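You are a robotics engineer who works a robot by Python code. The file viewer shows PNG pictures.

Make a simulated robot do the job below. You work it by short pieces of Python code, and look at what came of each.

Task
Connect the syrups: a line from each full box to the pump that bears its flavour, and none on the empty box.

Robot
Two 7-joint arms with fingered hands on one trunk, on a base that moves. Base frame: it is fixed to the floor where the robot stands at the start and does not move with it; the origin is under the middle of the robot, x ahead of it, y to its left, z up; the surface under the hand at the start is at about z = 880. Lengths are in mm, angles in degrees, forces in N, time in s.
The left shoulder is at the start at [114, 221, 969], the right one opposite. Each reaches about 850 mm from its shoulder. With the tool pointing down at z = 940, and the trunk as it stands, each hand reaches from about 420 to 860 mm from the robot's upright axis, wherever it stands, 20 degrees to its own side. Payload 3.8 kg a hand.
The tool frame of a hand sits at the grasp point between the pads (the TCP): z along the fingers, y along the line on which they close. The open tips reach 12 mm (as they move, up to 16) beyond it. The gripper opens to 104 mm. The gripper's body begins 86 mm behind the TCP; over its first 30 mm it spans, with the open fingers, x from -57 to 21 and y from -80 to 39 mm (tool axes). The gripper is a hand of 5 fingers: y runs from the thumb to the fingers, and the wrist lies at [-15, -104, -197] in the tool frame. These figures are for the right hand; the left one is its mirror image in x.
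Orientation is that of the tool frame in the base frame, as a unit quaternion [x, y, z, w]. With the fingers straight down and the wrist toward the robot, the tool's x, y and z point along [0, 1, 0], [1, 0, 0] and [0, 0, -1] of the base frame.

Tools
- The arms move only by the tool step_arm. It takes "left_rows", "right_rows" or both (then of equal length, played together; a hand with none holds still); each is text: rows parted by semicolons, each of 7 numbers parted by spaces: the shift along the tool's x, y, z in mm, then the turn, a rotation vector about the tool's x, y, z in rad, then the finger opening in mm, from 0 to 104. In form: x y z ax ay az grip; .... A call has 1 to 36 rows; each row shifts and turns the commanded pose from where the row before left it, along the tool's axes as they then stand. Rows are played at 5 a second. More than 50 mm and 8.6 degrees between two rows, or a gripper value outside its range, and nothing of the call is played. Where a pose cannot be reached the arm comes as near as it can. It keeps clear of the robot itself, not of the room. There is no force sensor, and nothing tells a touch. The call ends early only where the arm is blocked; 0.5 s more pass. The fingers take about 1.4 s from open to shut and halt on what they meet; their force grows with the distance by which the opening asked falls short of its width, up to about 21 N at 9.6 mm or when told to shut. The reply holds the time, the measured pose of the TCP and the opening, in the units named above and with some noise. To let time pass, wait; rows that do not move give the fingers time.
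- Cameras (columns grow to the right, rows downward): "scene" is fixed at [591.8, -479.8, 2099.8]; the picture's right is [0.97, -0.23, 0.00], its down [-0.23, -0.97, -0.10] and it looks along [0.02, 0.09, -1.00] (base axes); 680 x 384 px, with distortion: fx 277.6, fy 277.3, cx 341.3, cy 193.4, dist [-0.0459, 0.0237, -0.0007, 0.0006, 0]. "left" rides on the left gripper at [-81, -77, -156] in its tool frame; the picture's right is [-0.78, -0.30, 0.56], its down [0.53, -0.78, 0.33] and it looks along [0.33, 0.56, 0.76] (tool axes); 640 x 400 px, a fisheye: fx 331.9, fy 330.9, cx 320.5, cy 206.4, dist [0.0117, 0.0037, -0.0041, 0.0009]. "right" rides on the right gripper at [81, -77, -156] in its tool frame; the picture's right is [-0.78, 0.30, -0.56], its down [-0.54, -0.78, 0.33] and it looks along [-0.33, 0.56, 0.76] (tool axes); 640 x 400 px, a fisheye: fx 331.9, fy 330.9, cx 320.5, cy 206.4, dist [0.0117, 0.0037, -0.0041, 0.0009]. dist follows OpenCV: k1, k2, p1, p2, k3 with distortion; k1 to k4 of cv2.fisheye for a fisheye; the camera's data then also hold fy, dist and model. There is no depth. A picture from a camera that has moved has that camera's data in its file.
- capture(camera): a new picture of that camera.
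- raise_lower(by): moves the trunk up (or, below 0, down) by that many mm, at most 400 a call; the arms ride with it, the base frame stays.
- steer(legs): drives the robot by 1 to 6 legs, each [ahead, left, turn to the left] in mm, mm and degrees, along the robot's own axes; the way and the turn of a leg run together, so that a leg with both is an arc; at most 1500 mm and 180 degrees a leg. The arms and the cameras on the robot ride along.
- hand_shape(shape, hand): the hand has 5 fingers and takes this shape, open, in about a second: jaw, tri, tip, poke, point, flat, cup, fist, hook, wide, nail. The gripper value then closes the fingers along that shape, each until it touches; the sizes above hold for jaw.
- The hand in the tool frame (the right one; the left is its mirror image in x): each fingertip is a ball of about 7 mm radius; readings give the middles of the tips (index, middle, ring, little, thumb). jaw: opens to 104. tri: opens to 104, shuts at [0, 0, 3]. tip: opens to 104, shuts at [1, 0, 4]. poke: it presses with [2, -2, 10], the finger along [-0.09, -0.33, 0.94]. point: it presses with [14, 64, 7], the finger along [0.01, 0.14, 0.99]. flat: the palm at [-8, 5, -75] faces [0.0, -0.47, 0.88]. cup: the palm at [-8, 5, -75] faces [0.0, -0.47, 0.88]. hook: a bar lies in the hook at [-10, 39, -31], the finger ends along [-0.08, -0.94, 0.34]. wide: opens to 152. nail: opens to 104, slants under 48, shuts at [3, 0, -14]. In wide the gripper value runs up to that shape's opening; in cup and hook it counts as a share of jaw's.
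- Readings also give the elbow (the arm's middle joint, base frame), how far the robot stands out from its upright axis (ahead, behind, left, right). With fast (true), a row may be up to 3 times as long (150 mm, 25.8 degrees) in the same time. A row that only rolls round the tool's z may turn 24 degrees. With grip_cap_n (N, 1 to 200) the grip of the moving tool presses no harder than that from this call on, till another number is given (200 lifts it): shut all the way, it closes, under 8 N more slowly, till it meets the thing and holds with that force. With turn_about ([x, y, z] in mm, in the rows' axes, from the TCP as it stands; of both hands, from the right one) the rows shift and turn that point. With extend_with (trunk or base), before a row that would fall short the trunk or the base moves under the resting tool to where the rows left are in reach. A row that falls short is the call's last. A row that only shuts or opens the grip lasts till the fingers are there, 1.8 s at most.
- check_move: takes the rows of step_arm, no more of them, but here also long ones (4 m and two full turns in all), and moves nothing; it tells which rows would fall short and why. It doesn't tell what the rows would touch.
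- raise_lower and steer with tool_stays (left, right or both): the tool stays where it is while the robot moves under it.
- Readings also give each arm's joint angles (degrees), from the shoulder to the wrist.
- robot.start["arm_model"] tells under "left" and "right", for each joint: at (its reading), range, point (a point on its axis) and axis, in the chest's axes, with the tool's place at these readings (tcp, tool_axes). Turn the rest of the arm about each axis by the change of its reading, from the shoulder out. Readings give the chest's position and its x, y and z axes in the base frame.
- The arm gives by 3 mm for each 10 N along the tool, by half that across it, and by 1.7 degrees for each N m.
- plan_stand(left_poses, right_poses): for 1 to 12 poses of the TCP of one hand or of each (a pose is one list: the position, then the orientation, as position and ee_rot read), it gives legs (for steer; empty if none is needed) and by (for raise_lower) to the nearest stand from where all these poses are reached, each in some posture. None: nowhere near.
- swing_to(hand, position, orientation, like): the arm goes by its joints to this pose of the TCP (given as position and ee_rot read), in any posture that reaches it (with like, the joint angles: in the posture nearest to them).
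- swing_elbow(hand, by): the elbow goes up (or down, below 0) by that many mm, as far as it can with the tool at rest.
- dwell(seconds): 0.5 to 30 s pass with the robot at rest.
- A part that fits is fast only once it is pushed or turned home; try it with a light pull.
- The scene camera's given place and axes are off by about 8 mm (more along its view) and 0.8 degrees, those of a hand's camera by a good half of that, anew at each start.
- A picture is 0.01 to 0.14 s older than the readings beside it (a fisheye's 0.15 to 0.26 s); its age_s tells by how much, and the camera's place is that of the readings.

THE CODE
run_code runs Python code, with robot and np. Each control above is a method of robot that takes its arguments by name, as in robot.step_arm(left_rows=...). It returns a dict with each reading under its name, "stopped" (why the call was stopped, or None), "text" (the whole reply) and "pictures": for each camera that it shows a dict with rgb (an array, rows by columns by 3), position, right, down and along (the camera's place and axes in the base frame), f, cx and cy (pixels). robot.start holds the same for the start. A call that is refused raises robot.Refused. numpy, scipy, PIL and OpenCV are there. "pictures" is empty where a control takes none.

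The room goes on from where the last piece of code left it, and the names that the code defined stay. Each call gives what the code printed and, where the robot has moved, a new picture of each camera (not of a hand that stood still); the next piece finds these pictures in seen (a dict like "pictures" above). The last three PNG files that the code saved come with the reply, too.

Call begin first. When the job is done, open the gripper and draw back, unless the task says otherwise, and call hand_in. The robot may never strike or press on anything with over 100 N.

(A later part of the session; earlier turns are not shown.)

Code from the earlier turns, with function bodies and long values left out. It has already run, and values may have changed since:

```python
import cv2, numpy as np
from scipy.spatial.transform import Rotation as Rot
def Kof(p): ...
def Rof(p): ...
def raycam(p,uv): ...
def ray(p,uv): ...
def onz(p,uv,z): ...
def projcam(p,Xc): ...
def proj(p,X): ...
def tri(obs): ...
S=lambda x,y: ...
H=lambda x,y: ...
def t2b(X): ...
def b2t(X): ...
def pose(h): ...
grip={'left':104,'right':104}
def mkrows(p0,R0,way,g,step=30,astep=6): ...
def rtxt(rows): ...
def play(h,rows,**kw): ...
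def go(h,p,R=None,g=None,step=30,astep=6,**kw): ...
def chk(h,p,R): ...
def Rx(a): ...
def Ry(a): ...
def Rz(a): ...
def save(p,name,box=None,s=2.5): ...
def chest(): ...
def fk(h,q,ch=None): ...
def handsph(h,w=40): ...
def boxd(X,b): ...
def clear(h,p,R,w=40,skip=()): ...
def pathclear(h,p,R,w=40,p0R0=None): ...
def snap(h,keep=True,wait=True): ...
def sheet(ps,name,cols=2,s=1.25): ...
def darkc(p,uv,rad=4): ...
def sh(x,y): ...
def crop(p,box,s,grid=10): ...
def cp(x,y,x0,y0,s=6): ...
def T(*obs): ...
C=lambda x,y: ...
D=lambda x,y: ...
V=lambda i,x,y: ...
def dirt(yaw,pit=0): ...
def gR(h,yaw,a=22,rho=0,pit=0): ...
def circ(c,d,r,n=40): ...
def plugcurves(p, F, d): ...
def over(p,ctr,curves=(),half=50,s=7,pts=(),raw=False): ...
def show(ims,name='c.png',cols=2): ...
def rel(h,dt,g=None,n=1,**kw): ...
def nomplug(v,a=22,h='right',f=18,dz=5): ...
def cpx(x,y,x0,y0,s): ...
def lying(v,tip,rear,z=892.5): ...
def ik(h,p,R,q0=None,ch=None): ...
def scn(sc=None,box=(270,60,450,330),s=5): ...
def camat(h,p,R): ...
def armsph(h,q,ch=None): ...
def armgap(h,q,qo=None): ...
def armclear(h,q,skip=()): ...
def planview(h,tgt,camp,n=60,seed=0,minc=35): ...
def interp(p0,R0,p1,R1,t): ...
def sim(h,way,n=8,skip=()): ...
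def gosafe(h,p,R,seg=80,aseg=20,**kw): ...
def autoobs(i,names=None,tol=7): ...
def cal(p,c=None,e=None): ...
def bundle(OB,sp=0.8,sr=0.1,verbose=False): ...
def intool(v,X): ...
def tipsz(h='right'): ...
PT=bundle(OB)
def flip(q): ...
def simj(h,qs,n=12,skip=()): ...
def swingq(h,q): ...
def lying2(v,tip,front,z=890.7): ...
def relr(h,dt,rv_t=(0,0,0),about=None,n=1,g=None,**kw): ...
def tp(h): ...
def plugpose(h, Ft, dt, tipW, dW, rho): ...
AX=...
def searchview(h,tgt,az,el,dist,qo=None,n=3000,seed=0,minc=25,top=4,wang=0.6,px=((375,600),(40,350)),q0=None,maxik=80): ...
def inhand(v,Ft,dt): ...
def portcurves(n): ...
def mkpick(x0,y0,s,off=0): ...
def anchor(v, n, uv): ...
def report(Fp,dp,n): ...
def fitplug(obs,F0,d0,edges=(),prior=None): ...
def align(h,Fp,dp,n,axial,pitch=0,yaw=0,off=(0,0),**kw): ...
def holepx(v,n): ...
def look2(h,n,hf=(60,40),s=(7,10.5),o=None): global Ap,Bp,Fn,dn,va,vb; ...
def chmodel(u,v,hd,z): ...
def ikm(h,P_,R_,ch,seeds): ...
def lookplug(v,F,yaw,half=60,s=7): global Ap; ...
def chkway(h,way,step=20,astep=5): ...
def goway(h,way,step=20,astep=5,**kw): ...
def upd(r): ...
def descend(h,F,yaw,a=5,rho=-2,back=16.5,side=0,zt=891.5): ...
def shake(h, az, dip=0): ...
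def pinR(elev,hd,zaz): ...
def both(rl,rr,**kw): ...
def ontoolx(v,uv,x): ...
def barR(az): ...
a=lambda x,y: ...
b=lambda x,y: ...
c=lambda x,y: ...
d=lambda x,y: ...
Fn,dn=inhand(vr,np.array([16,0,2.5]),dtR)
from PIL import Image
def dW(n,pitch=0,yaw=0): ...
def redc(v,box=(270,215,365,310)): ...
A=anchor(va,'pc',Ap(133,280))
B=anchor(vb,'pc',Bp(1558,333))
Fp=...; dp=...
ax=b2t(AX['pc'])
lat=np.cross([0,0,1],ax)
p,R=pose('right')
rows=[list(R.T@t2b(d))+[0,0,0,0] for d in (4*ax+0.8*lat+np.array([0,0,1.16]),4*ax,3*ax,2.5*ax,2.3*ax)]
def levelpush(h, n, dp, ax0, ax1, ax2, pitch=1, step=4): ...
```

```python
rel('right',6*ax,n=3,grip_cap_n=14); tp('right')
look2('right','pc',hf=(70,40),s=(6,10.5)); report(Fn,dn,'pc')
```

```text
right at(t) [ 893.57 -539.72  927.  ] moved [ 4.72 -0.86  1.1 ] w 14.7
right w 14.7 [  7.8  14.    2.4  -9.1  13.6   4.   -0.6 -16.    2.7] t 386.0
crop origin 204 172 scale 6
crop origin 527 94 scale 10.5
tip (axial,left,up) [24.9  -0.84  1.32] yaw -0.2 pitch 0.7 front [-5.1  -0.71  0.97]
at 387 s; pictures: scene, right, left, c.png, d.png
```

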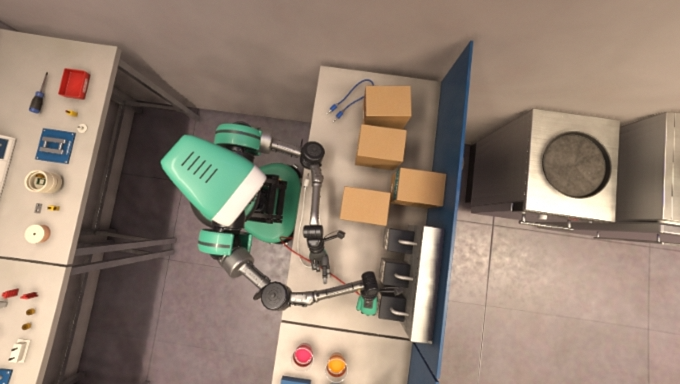

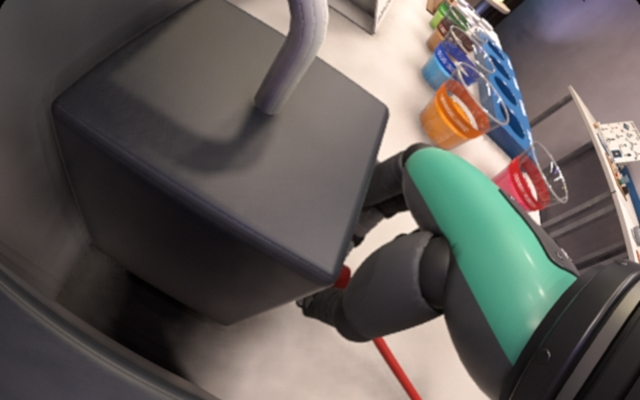

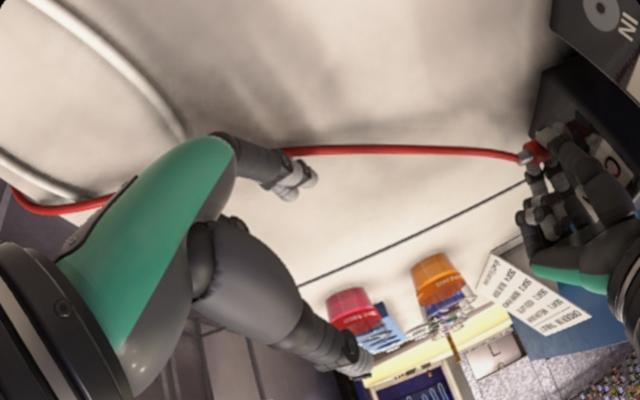

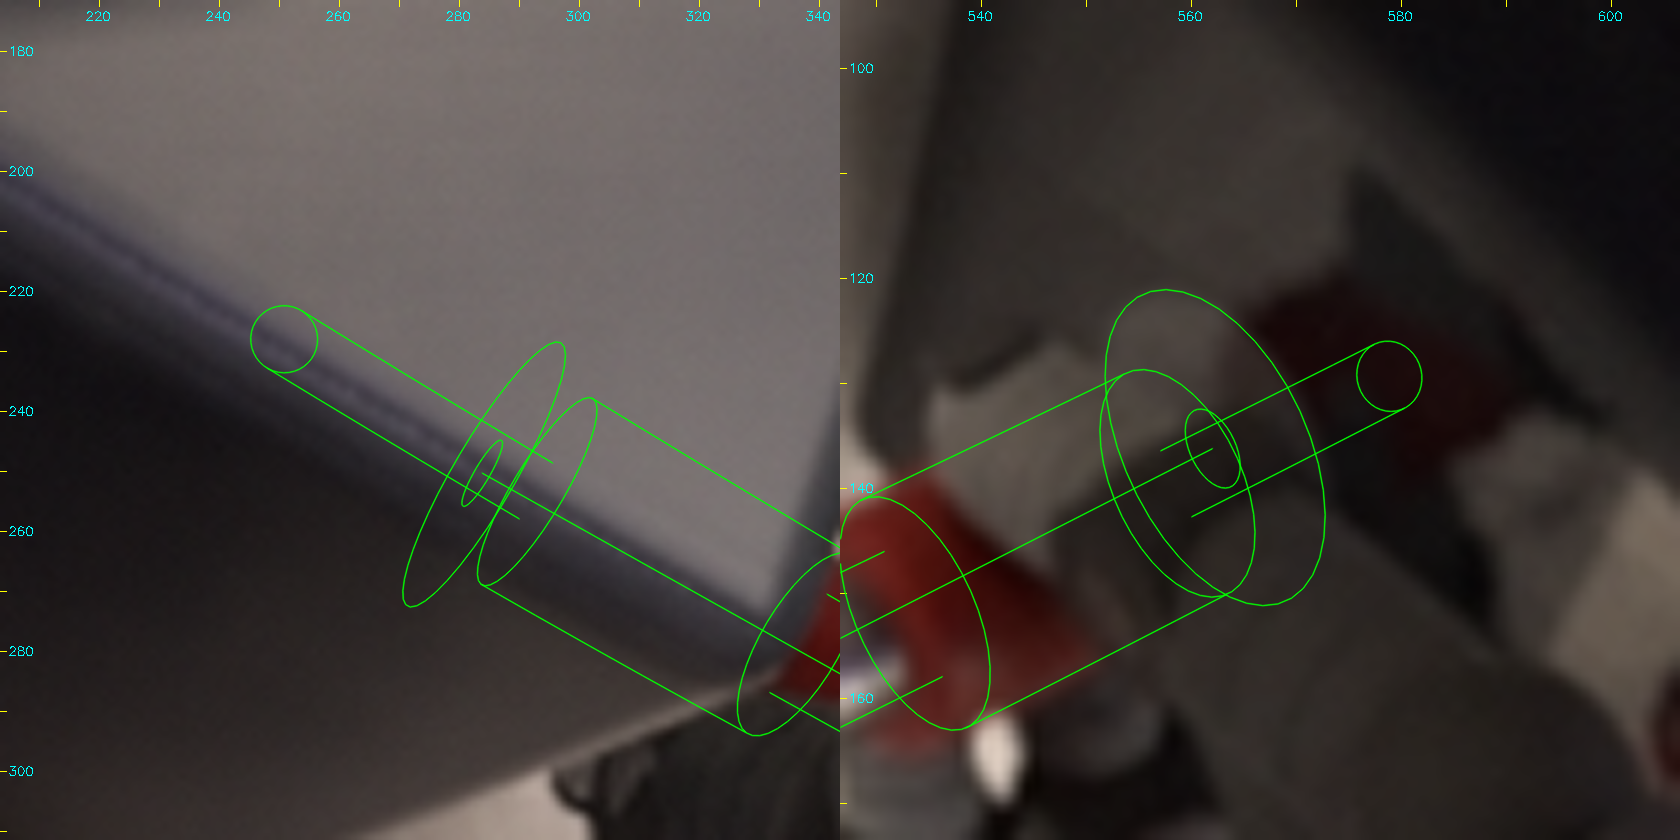

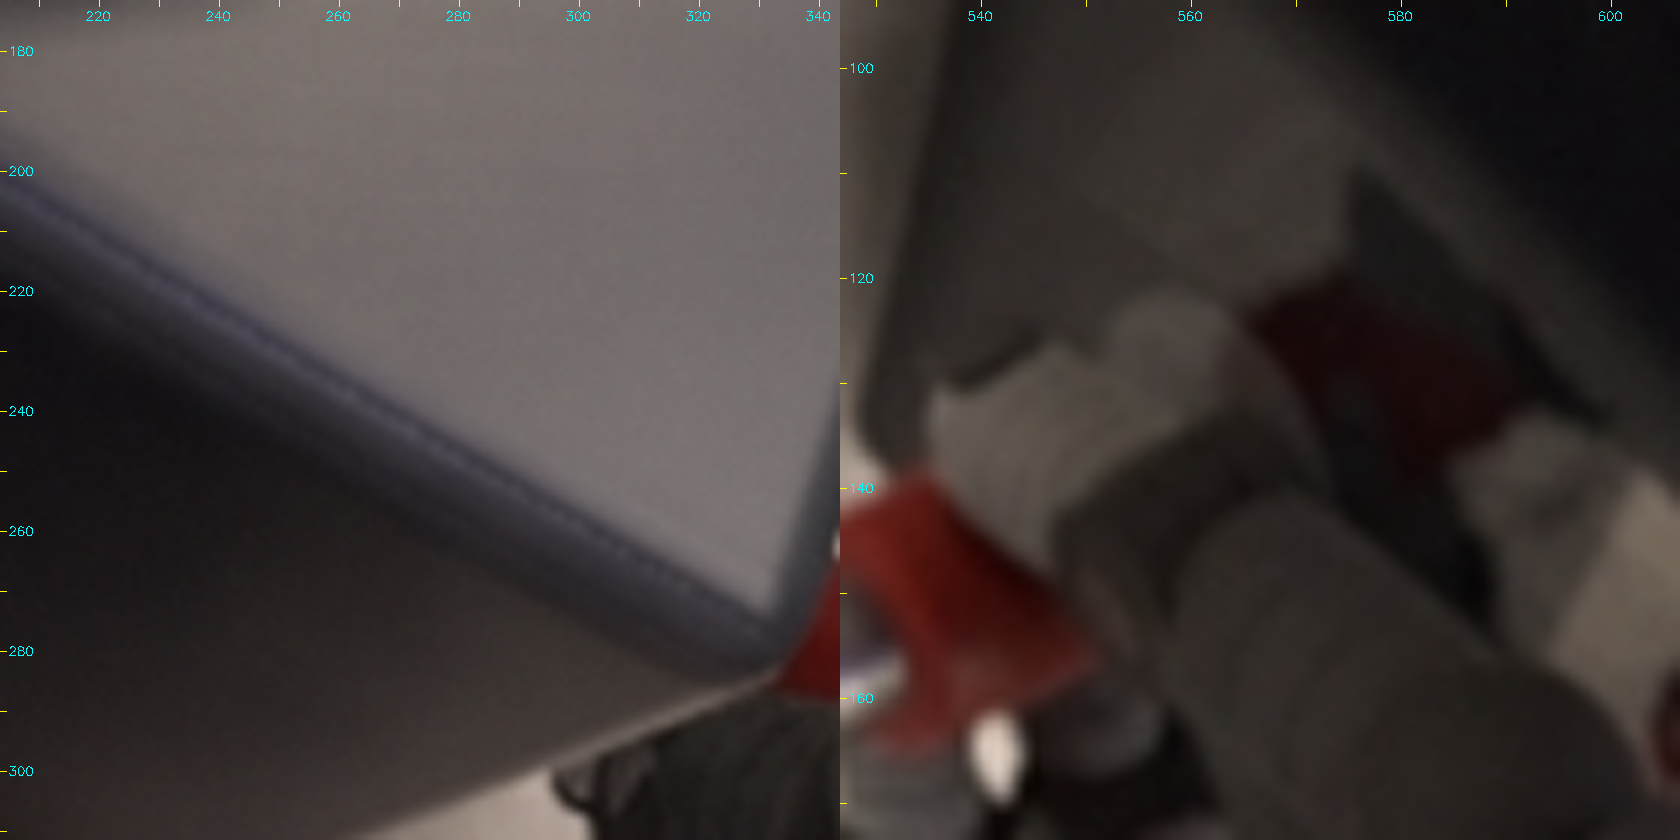

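```python
ims=[crop(vb,(505,120,585,180),7)]
for k in range(2):
    rel('right',4.5*ax,n=2); tp('right'); vb=snap('left'); ims.append(crop(vb,(505,120,585,180),7))
    print(b2t(pose('right')[0]))
show(ims,'a.png')
def depthover(v,n,deps,half=30,s=9):
    ims=[]
    for d in deps:
        Fq=PT[n]+(d-30)*AX[n]; ims.append(over(v,Fq-25*AX[n],plugcurves(cal(v),Fq,AX[n]),half=half,s=s))
    return ims
show(depthover(vb,'pc',(24,27,30)),'b.png')
```

```text
right at(t) [ 897.5  -538.53  924.8 ] moved [ 3.71  1.21 -2.2 ] w 15.3
right w 15.3 [  8.7  15.1   4.2  -9.1  13.6   4.   -0.4 -15.7   3.2] t 390.9
[ 897.5  -538.53  924.8 ]
right at(t) [ 900.12 -538.92  926.  ] moved [ 2.61 -0.39  1.2 ] w 15.3
right w 15.3 [  8.1  14.1   4.9  -9.1  13.6   4.   -0.4 -15.7   3.2] t 392.3
[ 900.21 -538.89  926.  ]
crop origin 506 119 scale 9
crop origin 509 118 scale 9
crop origin 511 116 scale 9
at 393 s; pictures: scene, right, left, a.png, b.png
```

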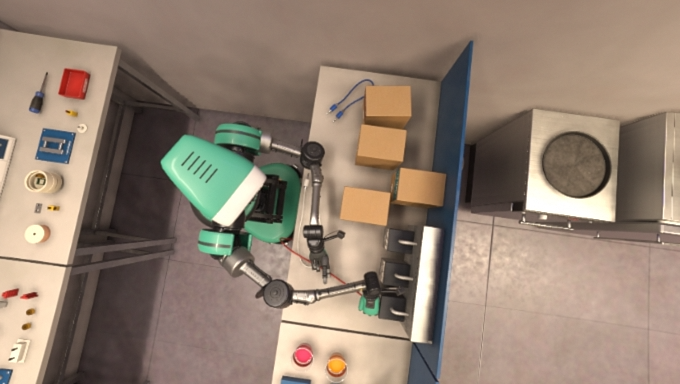

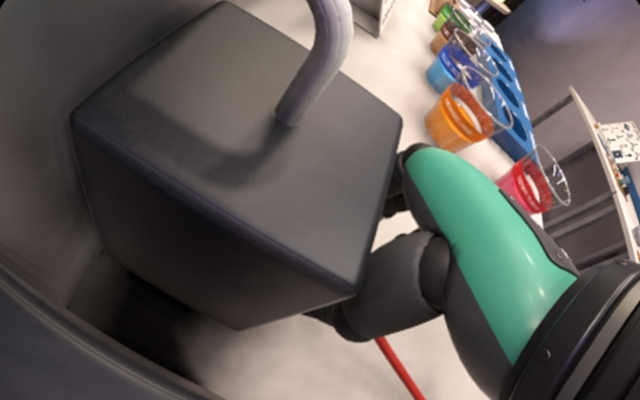

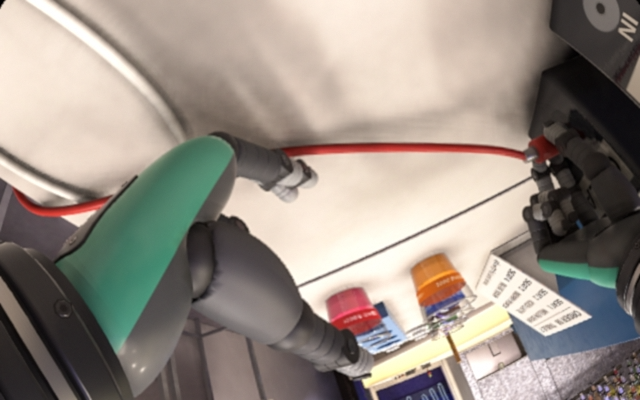

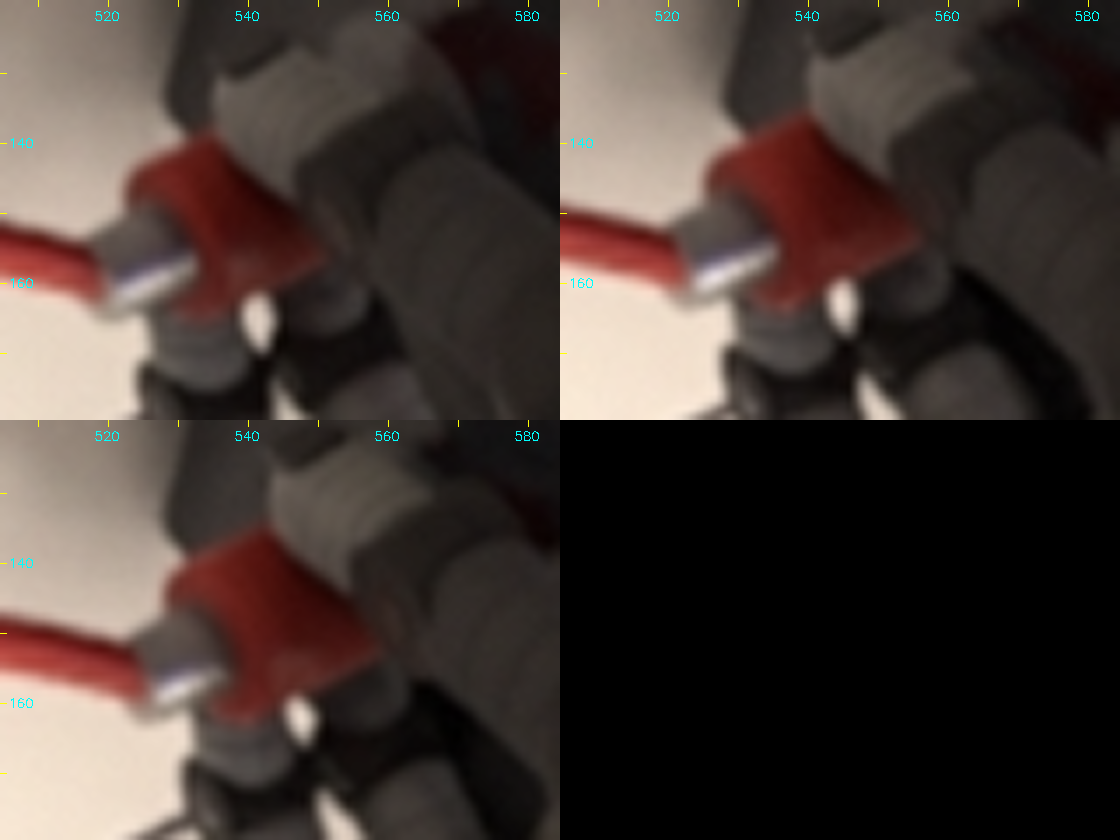

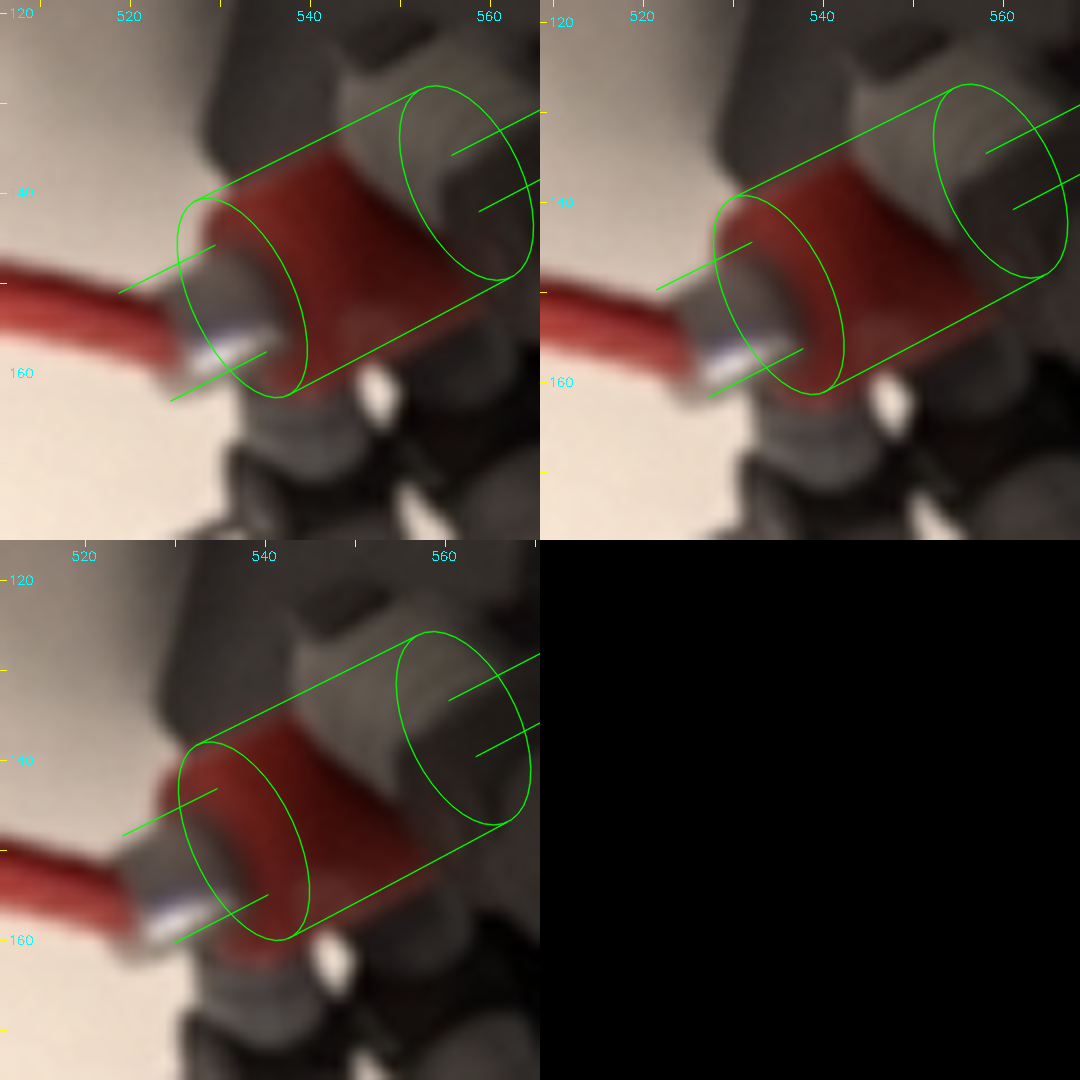

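```python
rel('left',[0,0,-7],n=2)
rel('right',-2*ax)
play('right',[[0,0,0,0,0,0,45]])
rel('right',-45*ax+[0,0,22],n=4)
va=snap('right'); vb=snap('left',wait=False)
show(depthover(vb,'pc',(27,30),half=35,s=11)+[crop(vb,(505,105,575,175),11)],'b.png')
show(depthover(va,'pc',(27,30),half=55,s=7),'a.png')
```

```text
left at(t) [ 696.77 -468.2   956.4 ] moved [-0.17  1.01 -5.4 ] w 104.0
right at(t) [ 899.73 -538.75  926.  ] moved [-0.48  0.14 -0.1 ] w 14.5
right at(t) [ 859.34 -539.58  948.6 ] moved [-43.13  -0.38  22.7 ] w 44.2
crop origin 507 118 scale 11
crop origin 509 117 scale 11
crop origin 205 201 scale 7
crop origin 201 199 scale 7
at 400 s; pictures: scene, right, left, b.png, a.png
```

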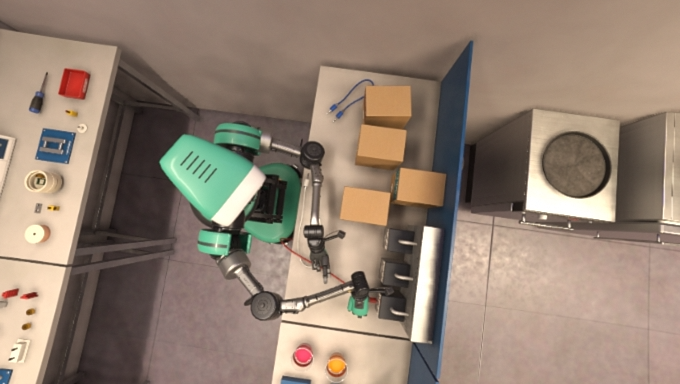

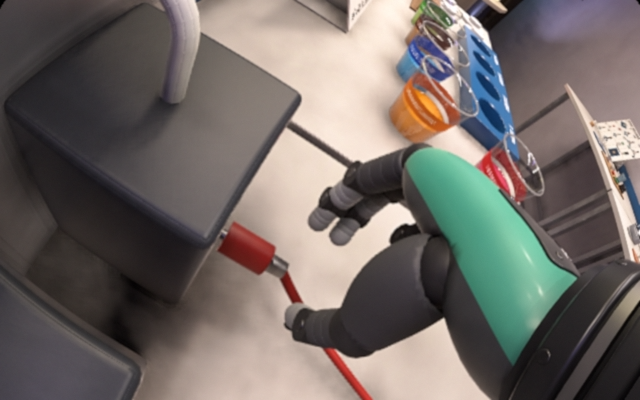

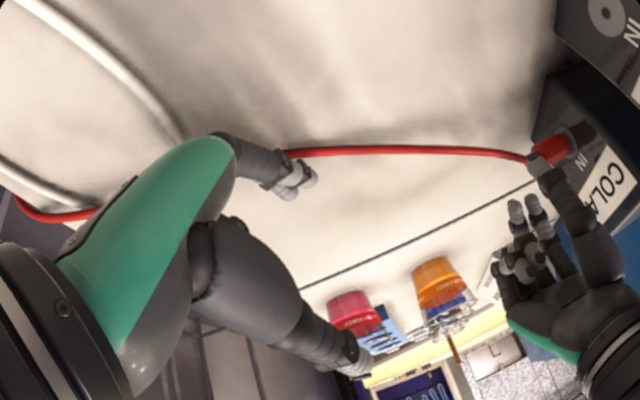

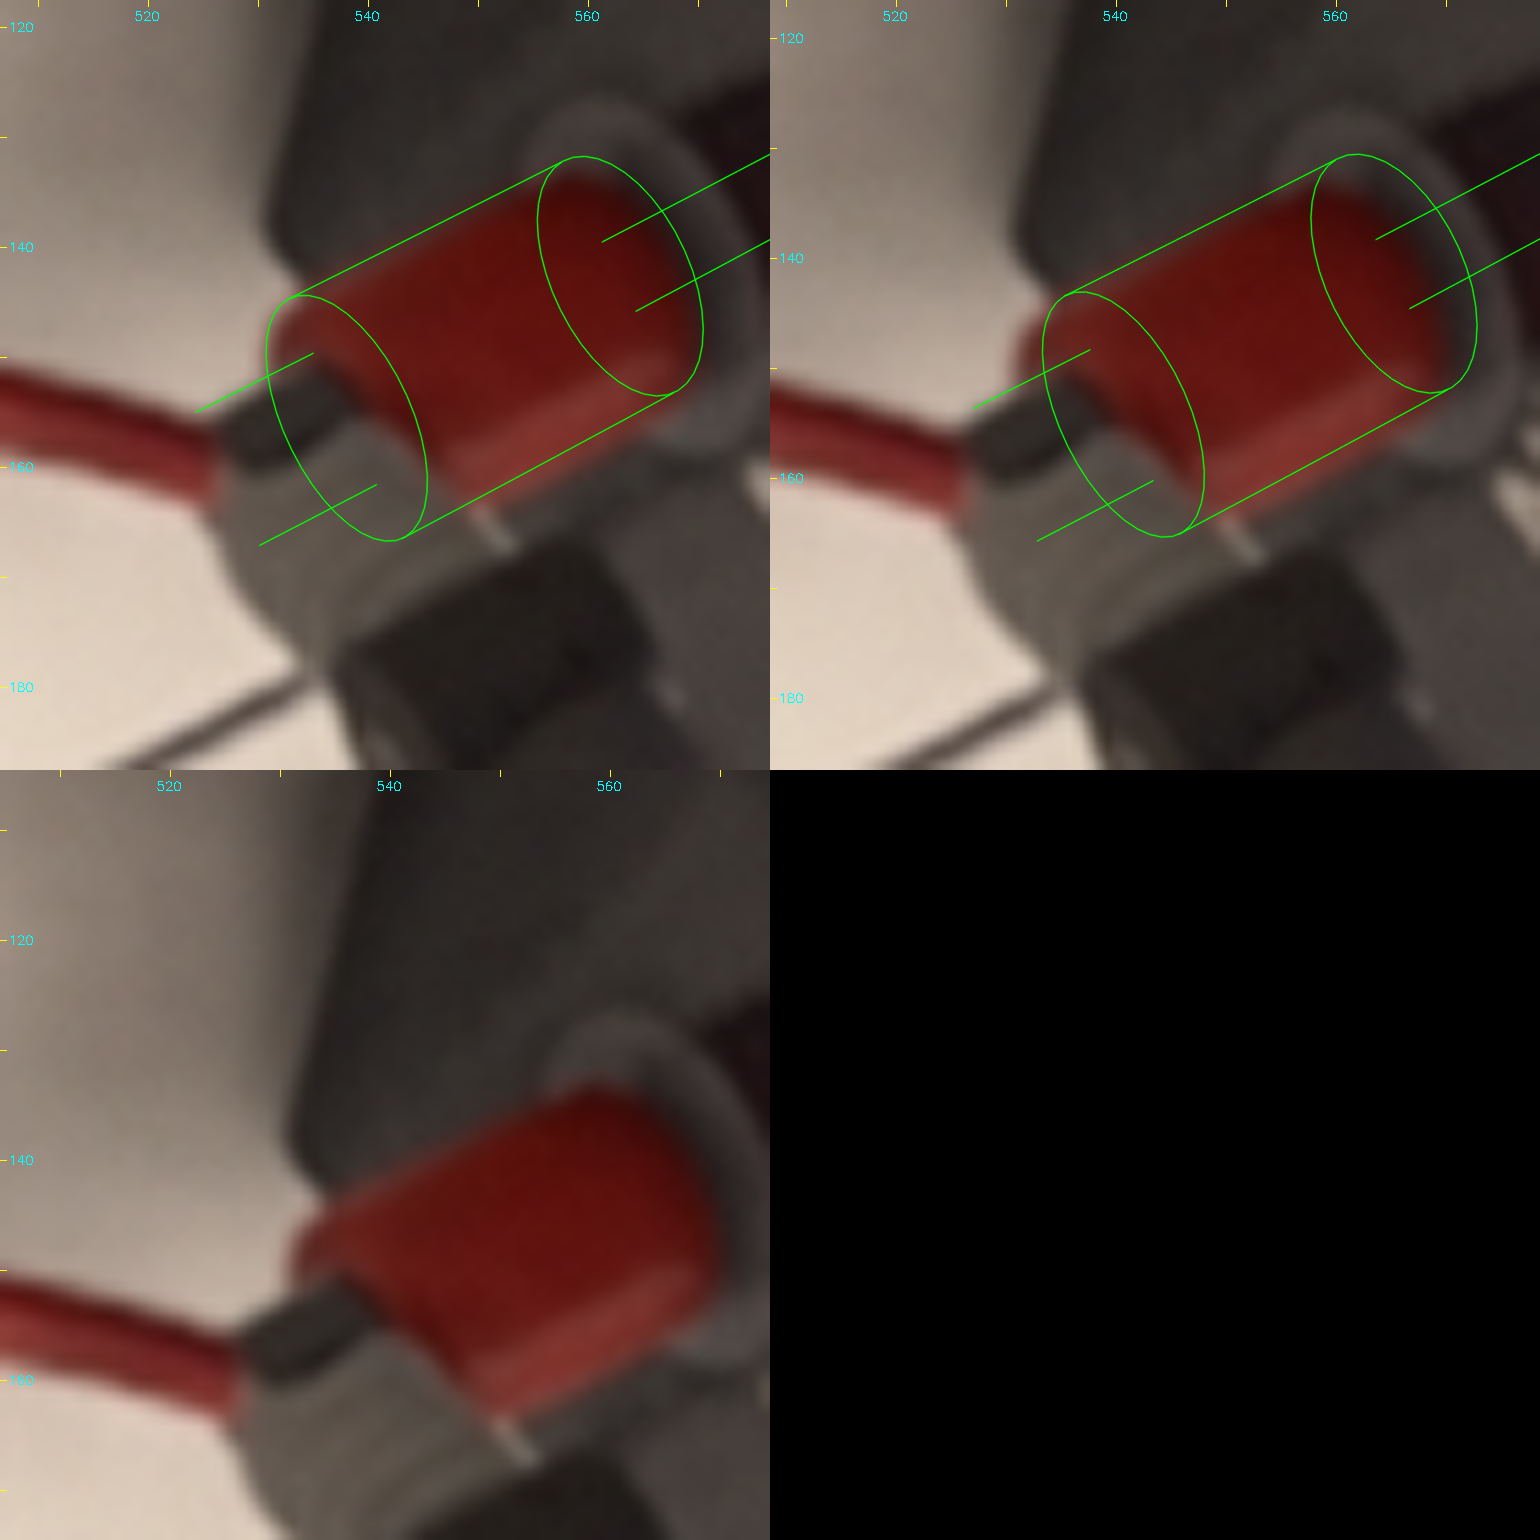

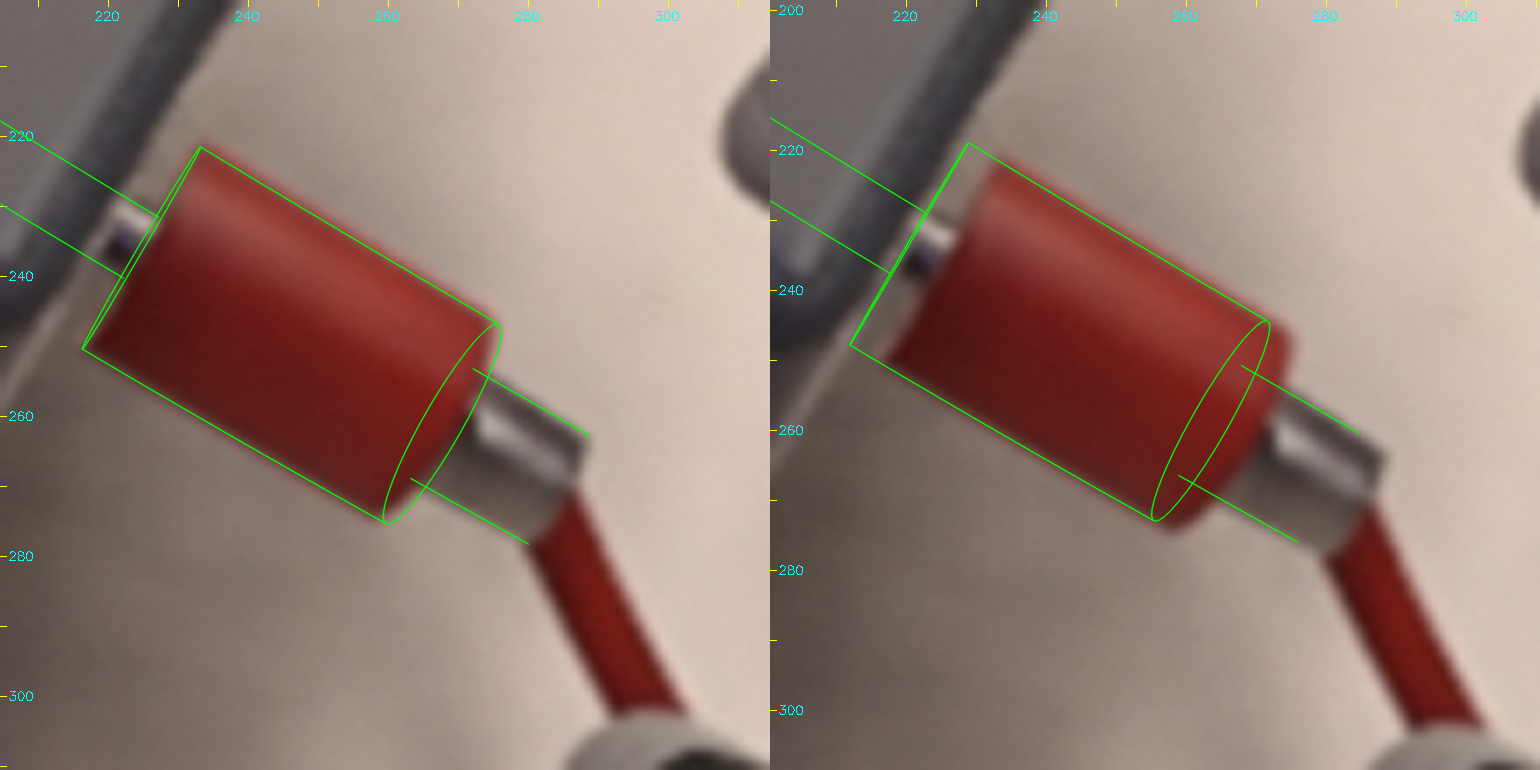

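```python
def plugin_pose(h,n,depth,back,rho=-2,a=5,dz=0):
    s=1 if h=='right' else -1
    d=b2t(AX[n]); R=gR(h,np.degrees(np.arctan2(d[1],d[0])),a,rho)
    F=PT[n]+(depth-30)*AX[n]
    return F-back*AX[n]-R@np.array([0,-0.7,3.0+dz]),R
p,R=plugin_pose('right','pc',27,25)
goway('right',[(p+[0,0,18],R),(p,R)],step=8)
e=p-pose('right')[0]; rel('right',0.6*b2t(e))
play('right',[[0,0,0,0,0,0,26]])
va=snap('right'); vb=snap('left',wait=False)
show([crop(va,(260,210,400,330),6),crop(vb,(500,115,580,184),10.5)],'a.png')
```

```text
right at [ 887.63 -537.08  928.  ] err [ 0.54  0.08 -0.24] ang 0.10 elbow [ 540.5  -520.69 1108.3 ] q [127.7, 33.5, -112.8, 57.6, 72.1, -100.3, 110.2]
right at(t) [ 887.5  -537.02  928.  ] moved [-0.13  0.06  0.  ] w 44.2
Traceback (most recent call last):
  File "code120", line 11, in <module>
    show([crop(va,(260,210,400,330),6),crop(vb,(500,115,580,184),10.5)],'a.png')
    ~~~~^^^^^^^^^^^^^^^^^^^^^^^^^^^^^^^^^^^^^^^^^^^^^^^^^^^^^^^^^^^^^^^^^^^^^^^^
  File "code17", line 32, in show
    Image.fromarray(np.vstack([np.hstack(ims[i:i+cols]) for i in range(0,len(ims),cols)])).save(name)
                               ~~~~~~~~~^^^^^^^^^^^^^^^
ValueError: all the input array dimensions except for the concatenation axis must match exactly, but along dimension 0, the array at index 0 has size 720 and the array at index 1 has size 724
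at 404 s; pictures: scene, right, left
```

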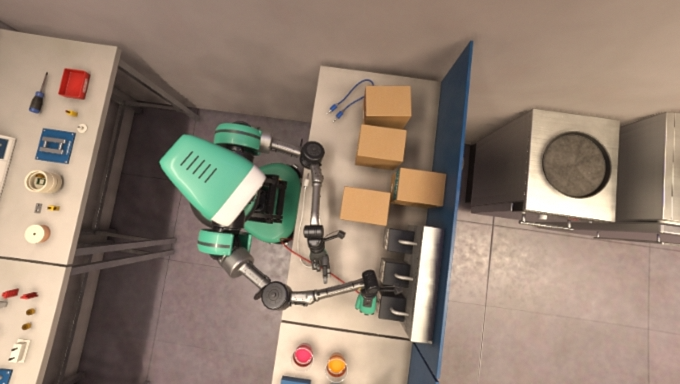

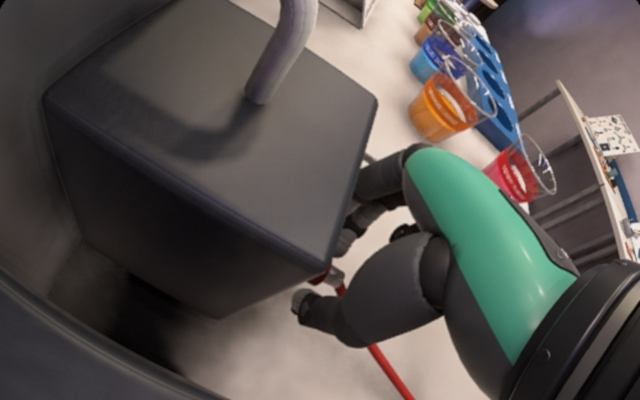

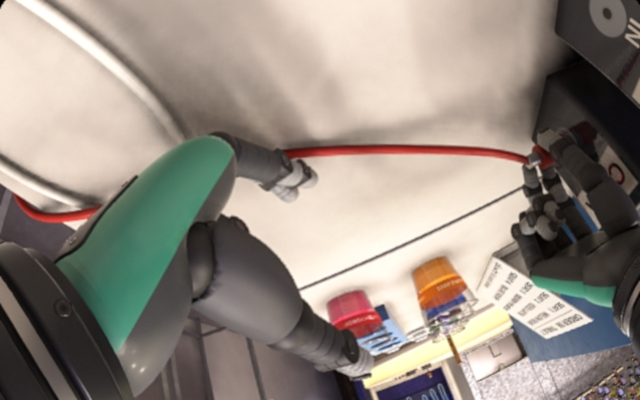

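```python
_show0=show
def show(ims,name='c.png',cols=None):
    H=max(i.shape[0] for i in ims); W=max(i.shape[1] for i in ims)
    cols=cols or (len(ims) if sum(i.shape[1] for i in ims)<=1900 else max(1,1900//W))
    rows=[]
    for k in range(0,len(ims),cols):
        r=ims[k:k+cols]; h=max(i.shape[0] for i in r); rows.append(np.hstack([np.pad(i,((0,h-i.shape[0]),(0,0),(0,0))) for i in r]))
    w=max(r.shape[1] for r in rows); Image.fromarray(np.vstack([np.pad(r,((0,0),(0,w-r.shape[1]),(0,0))) for r in rows])).save(name)
play('right',[[0,0,0,0,0,0,0]],grip_cap_n=20); tp('right')
rel('left',[0,0,6],n=1)
vb=snap('left'); ims=[crop(vb,(505,115,575,180),8)]; print(b2t(pose('right')[0]))
for k in range(2):
    rel('right',4*ax,n=2); tp('right'); vb=snap('left'); ims.append(crop(vb,(505,115,575,180),8))
    print(b2t(pose('right')[0]))
show(ims,'a.png')
```

```text
right w 12.6 [  9.5  17.    4.4  -9.1  12.4   4.4  -0.1 -14.    2.9] t 405.0
left at(t) [ 697.29 -467.89  960.4 ] moved [-1.19  1.15  3.7 ] w 103.7
[ 887.15 -536.94  926.8 ]
right at(t) [ 887.83 -537.32  927.  ] moved [ 0.68 -0.38  0.2 ] w 12.2
right w 12.2 [  9.   17.2   3.9  -9.   12.2   3.   -0.5 -12.9   3. ] t 406.9
[ 887.83 -537.32  926.9 ]
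right at(t) [ 889.87 -537.61  926.9 ] moved [ 2.04 -0.29  0.  ] w 12.7
right w 12.7 [  8.   15.9   3.6  -9.   12.2   3.   -0.5 -12.9   3. ] t 408.4
[ 892.23 -535.95  928.2 ]
at 409 s; pictures: scene, right, left, a.png
```

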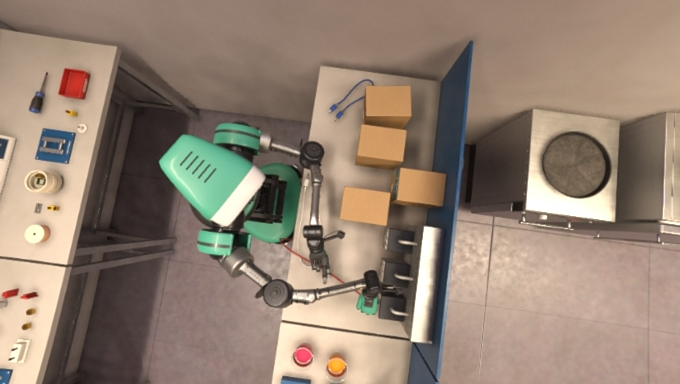

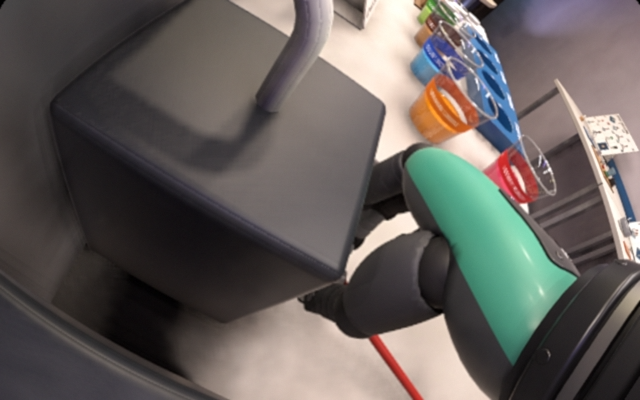

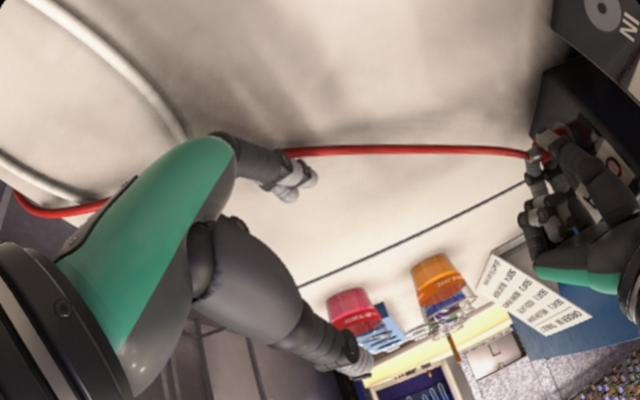

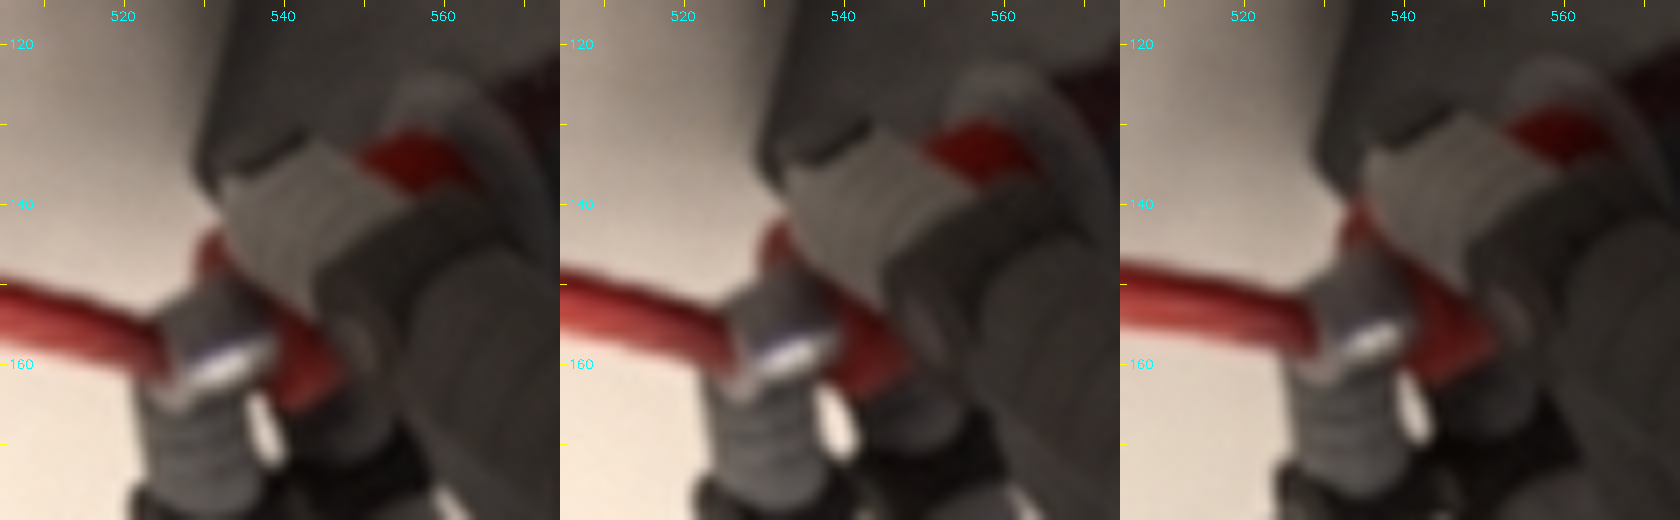

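```python
ims=[ims[-1]]
rel('right',3*ax,n=2); vb=snap('left'); ims.append(crop(vb,(505,115,575,180),8)); print(b2t(pose('right')[0]))
rel('right',-9*ax,n=3); vb=snap('left'); ims.append(crop(vb,(505,115,575,180),8)); print(b2t(pose('right')[0])); tp('right')
show(ims,'a.png')
```

```text
right at(t) [ 891.78 -537.3   926.9 ] moved [-0.45 -1.35 -1.3 ] w 12.7
[ 891.78 -537.3   926.8 ]
right at(t) [ 889.35 -537.38  926.6 ] moved [-2.43 -0.08 -0.2 ] w 12.1
[ 889.16 -537.45  926.8 ]
right w 12.0 [  8.   15.9   3.6  -9.1  11.9   4.7   0.8 -13.5   3. ] t 411.4
at 411 s; pictures: scene, left, a.png
```

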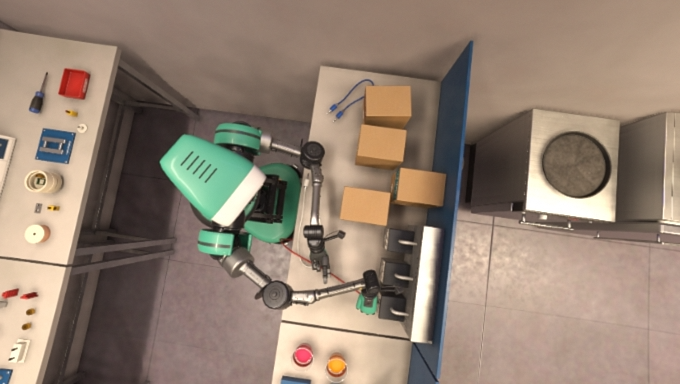

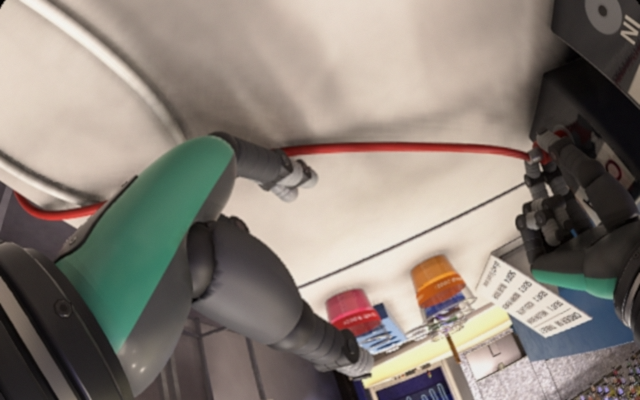

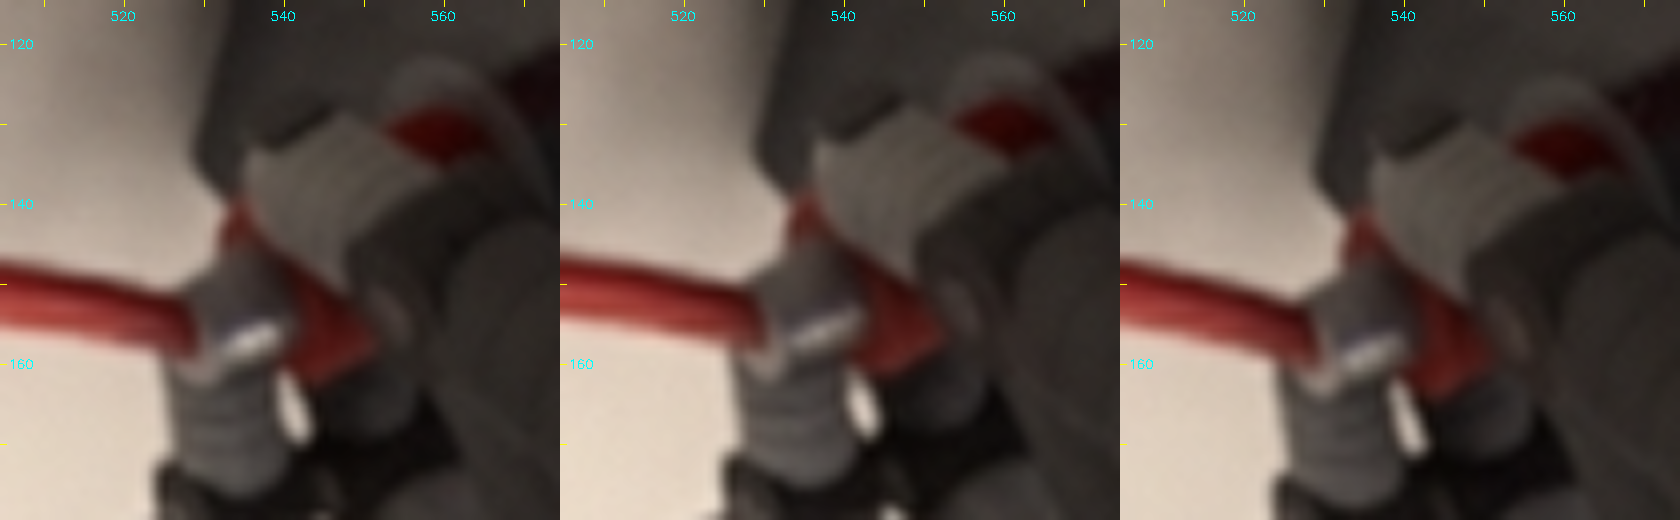

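```python
ims=[ims[-1]]
rel('right',-3*ax,n=2); vb=snap('left'); ims.append(crop(vb,(505,115,575,180),8)); print(b2t(pose('right')[0]))
rel('right',6*ax,n=2)
rel('right',-2*ax,n=1)
rel('left',[0,0,-5],n=1)
play('right',[[0,0,0,0,0,0,45]])
rel('right',-36*ax+[0,0,22],n=4)
va=snap('right'); vb=snap('left',wait=False); ims.append(crop(vb,(505,115,575,180),8))
show(ims,'b.png')
show(depthover(va,'pc',(30,),half=55,s=7)+[crop(va,(190,185,300,295),7)],'a.png')
```

```text
right at(t) [ 887.35 -535.25  926.3 ] moved [-1.81  2.2  -0.5 ] w 13.2
[ 887.6  -535.05  926.2 ]
right at(t) [ 889.08 -537.8   926.4 ] moved [ 1.48 -2.75  0.2 ] w 12.7
right at(t) [ 888.7  -537.63  926.3 ] moved [-0.39  0.17 -0.1 ] w 12.7
left at(t) [ 696.81 -467.75  956.7 ] moved [-1.09  0.33 -4.3 ] w 103.6
right at(t) [ 853.79 -537.1   948.7 ] moved [-35.73   0.43  22.5 ] w 44.8
crop origin 196 193 scale 7
at 419 s; pictures: scene, right, left, b.png, a.png
```

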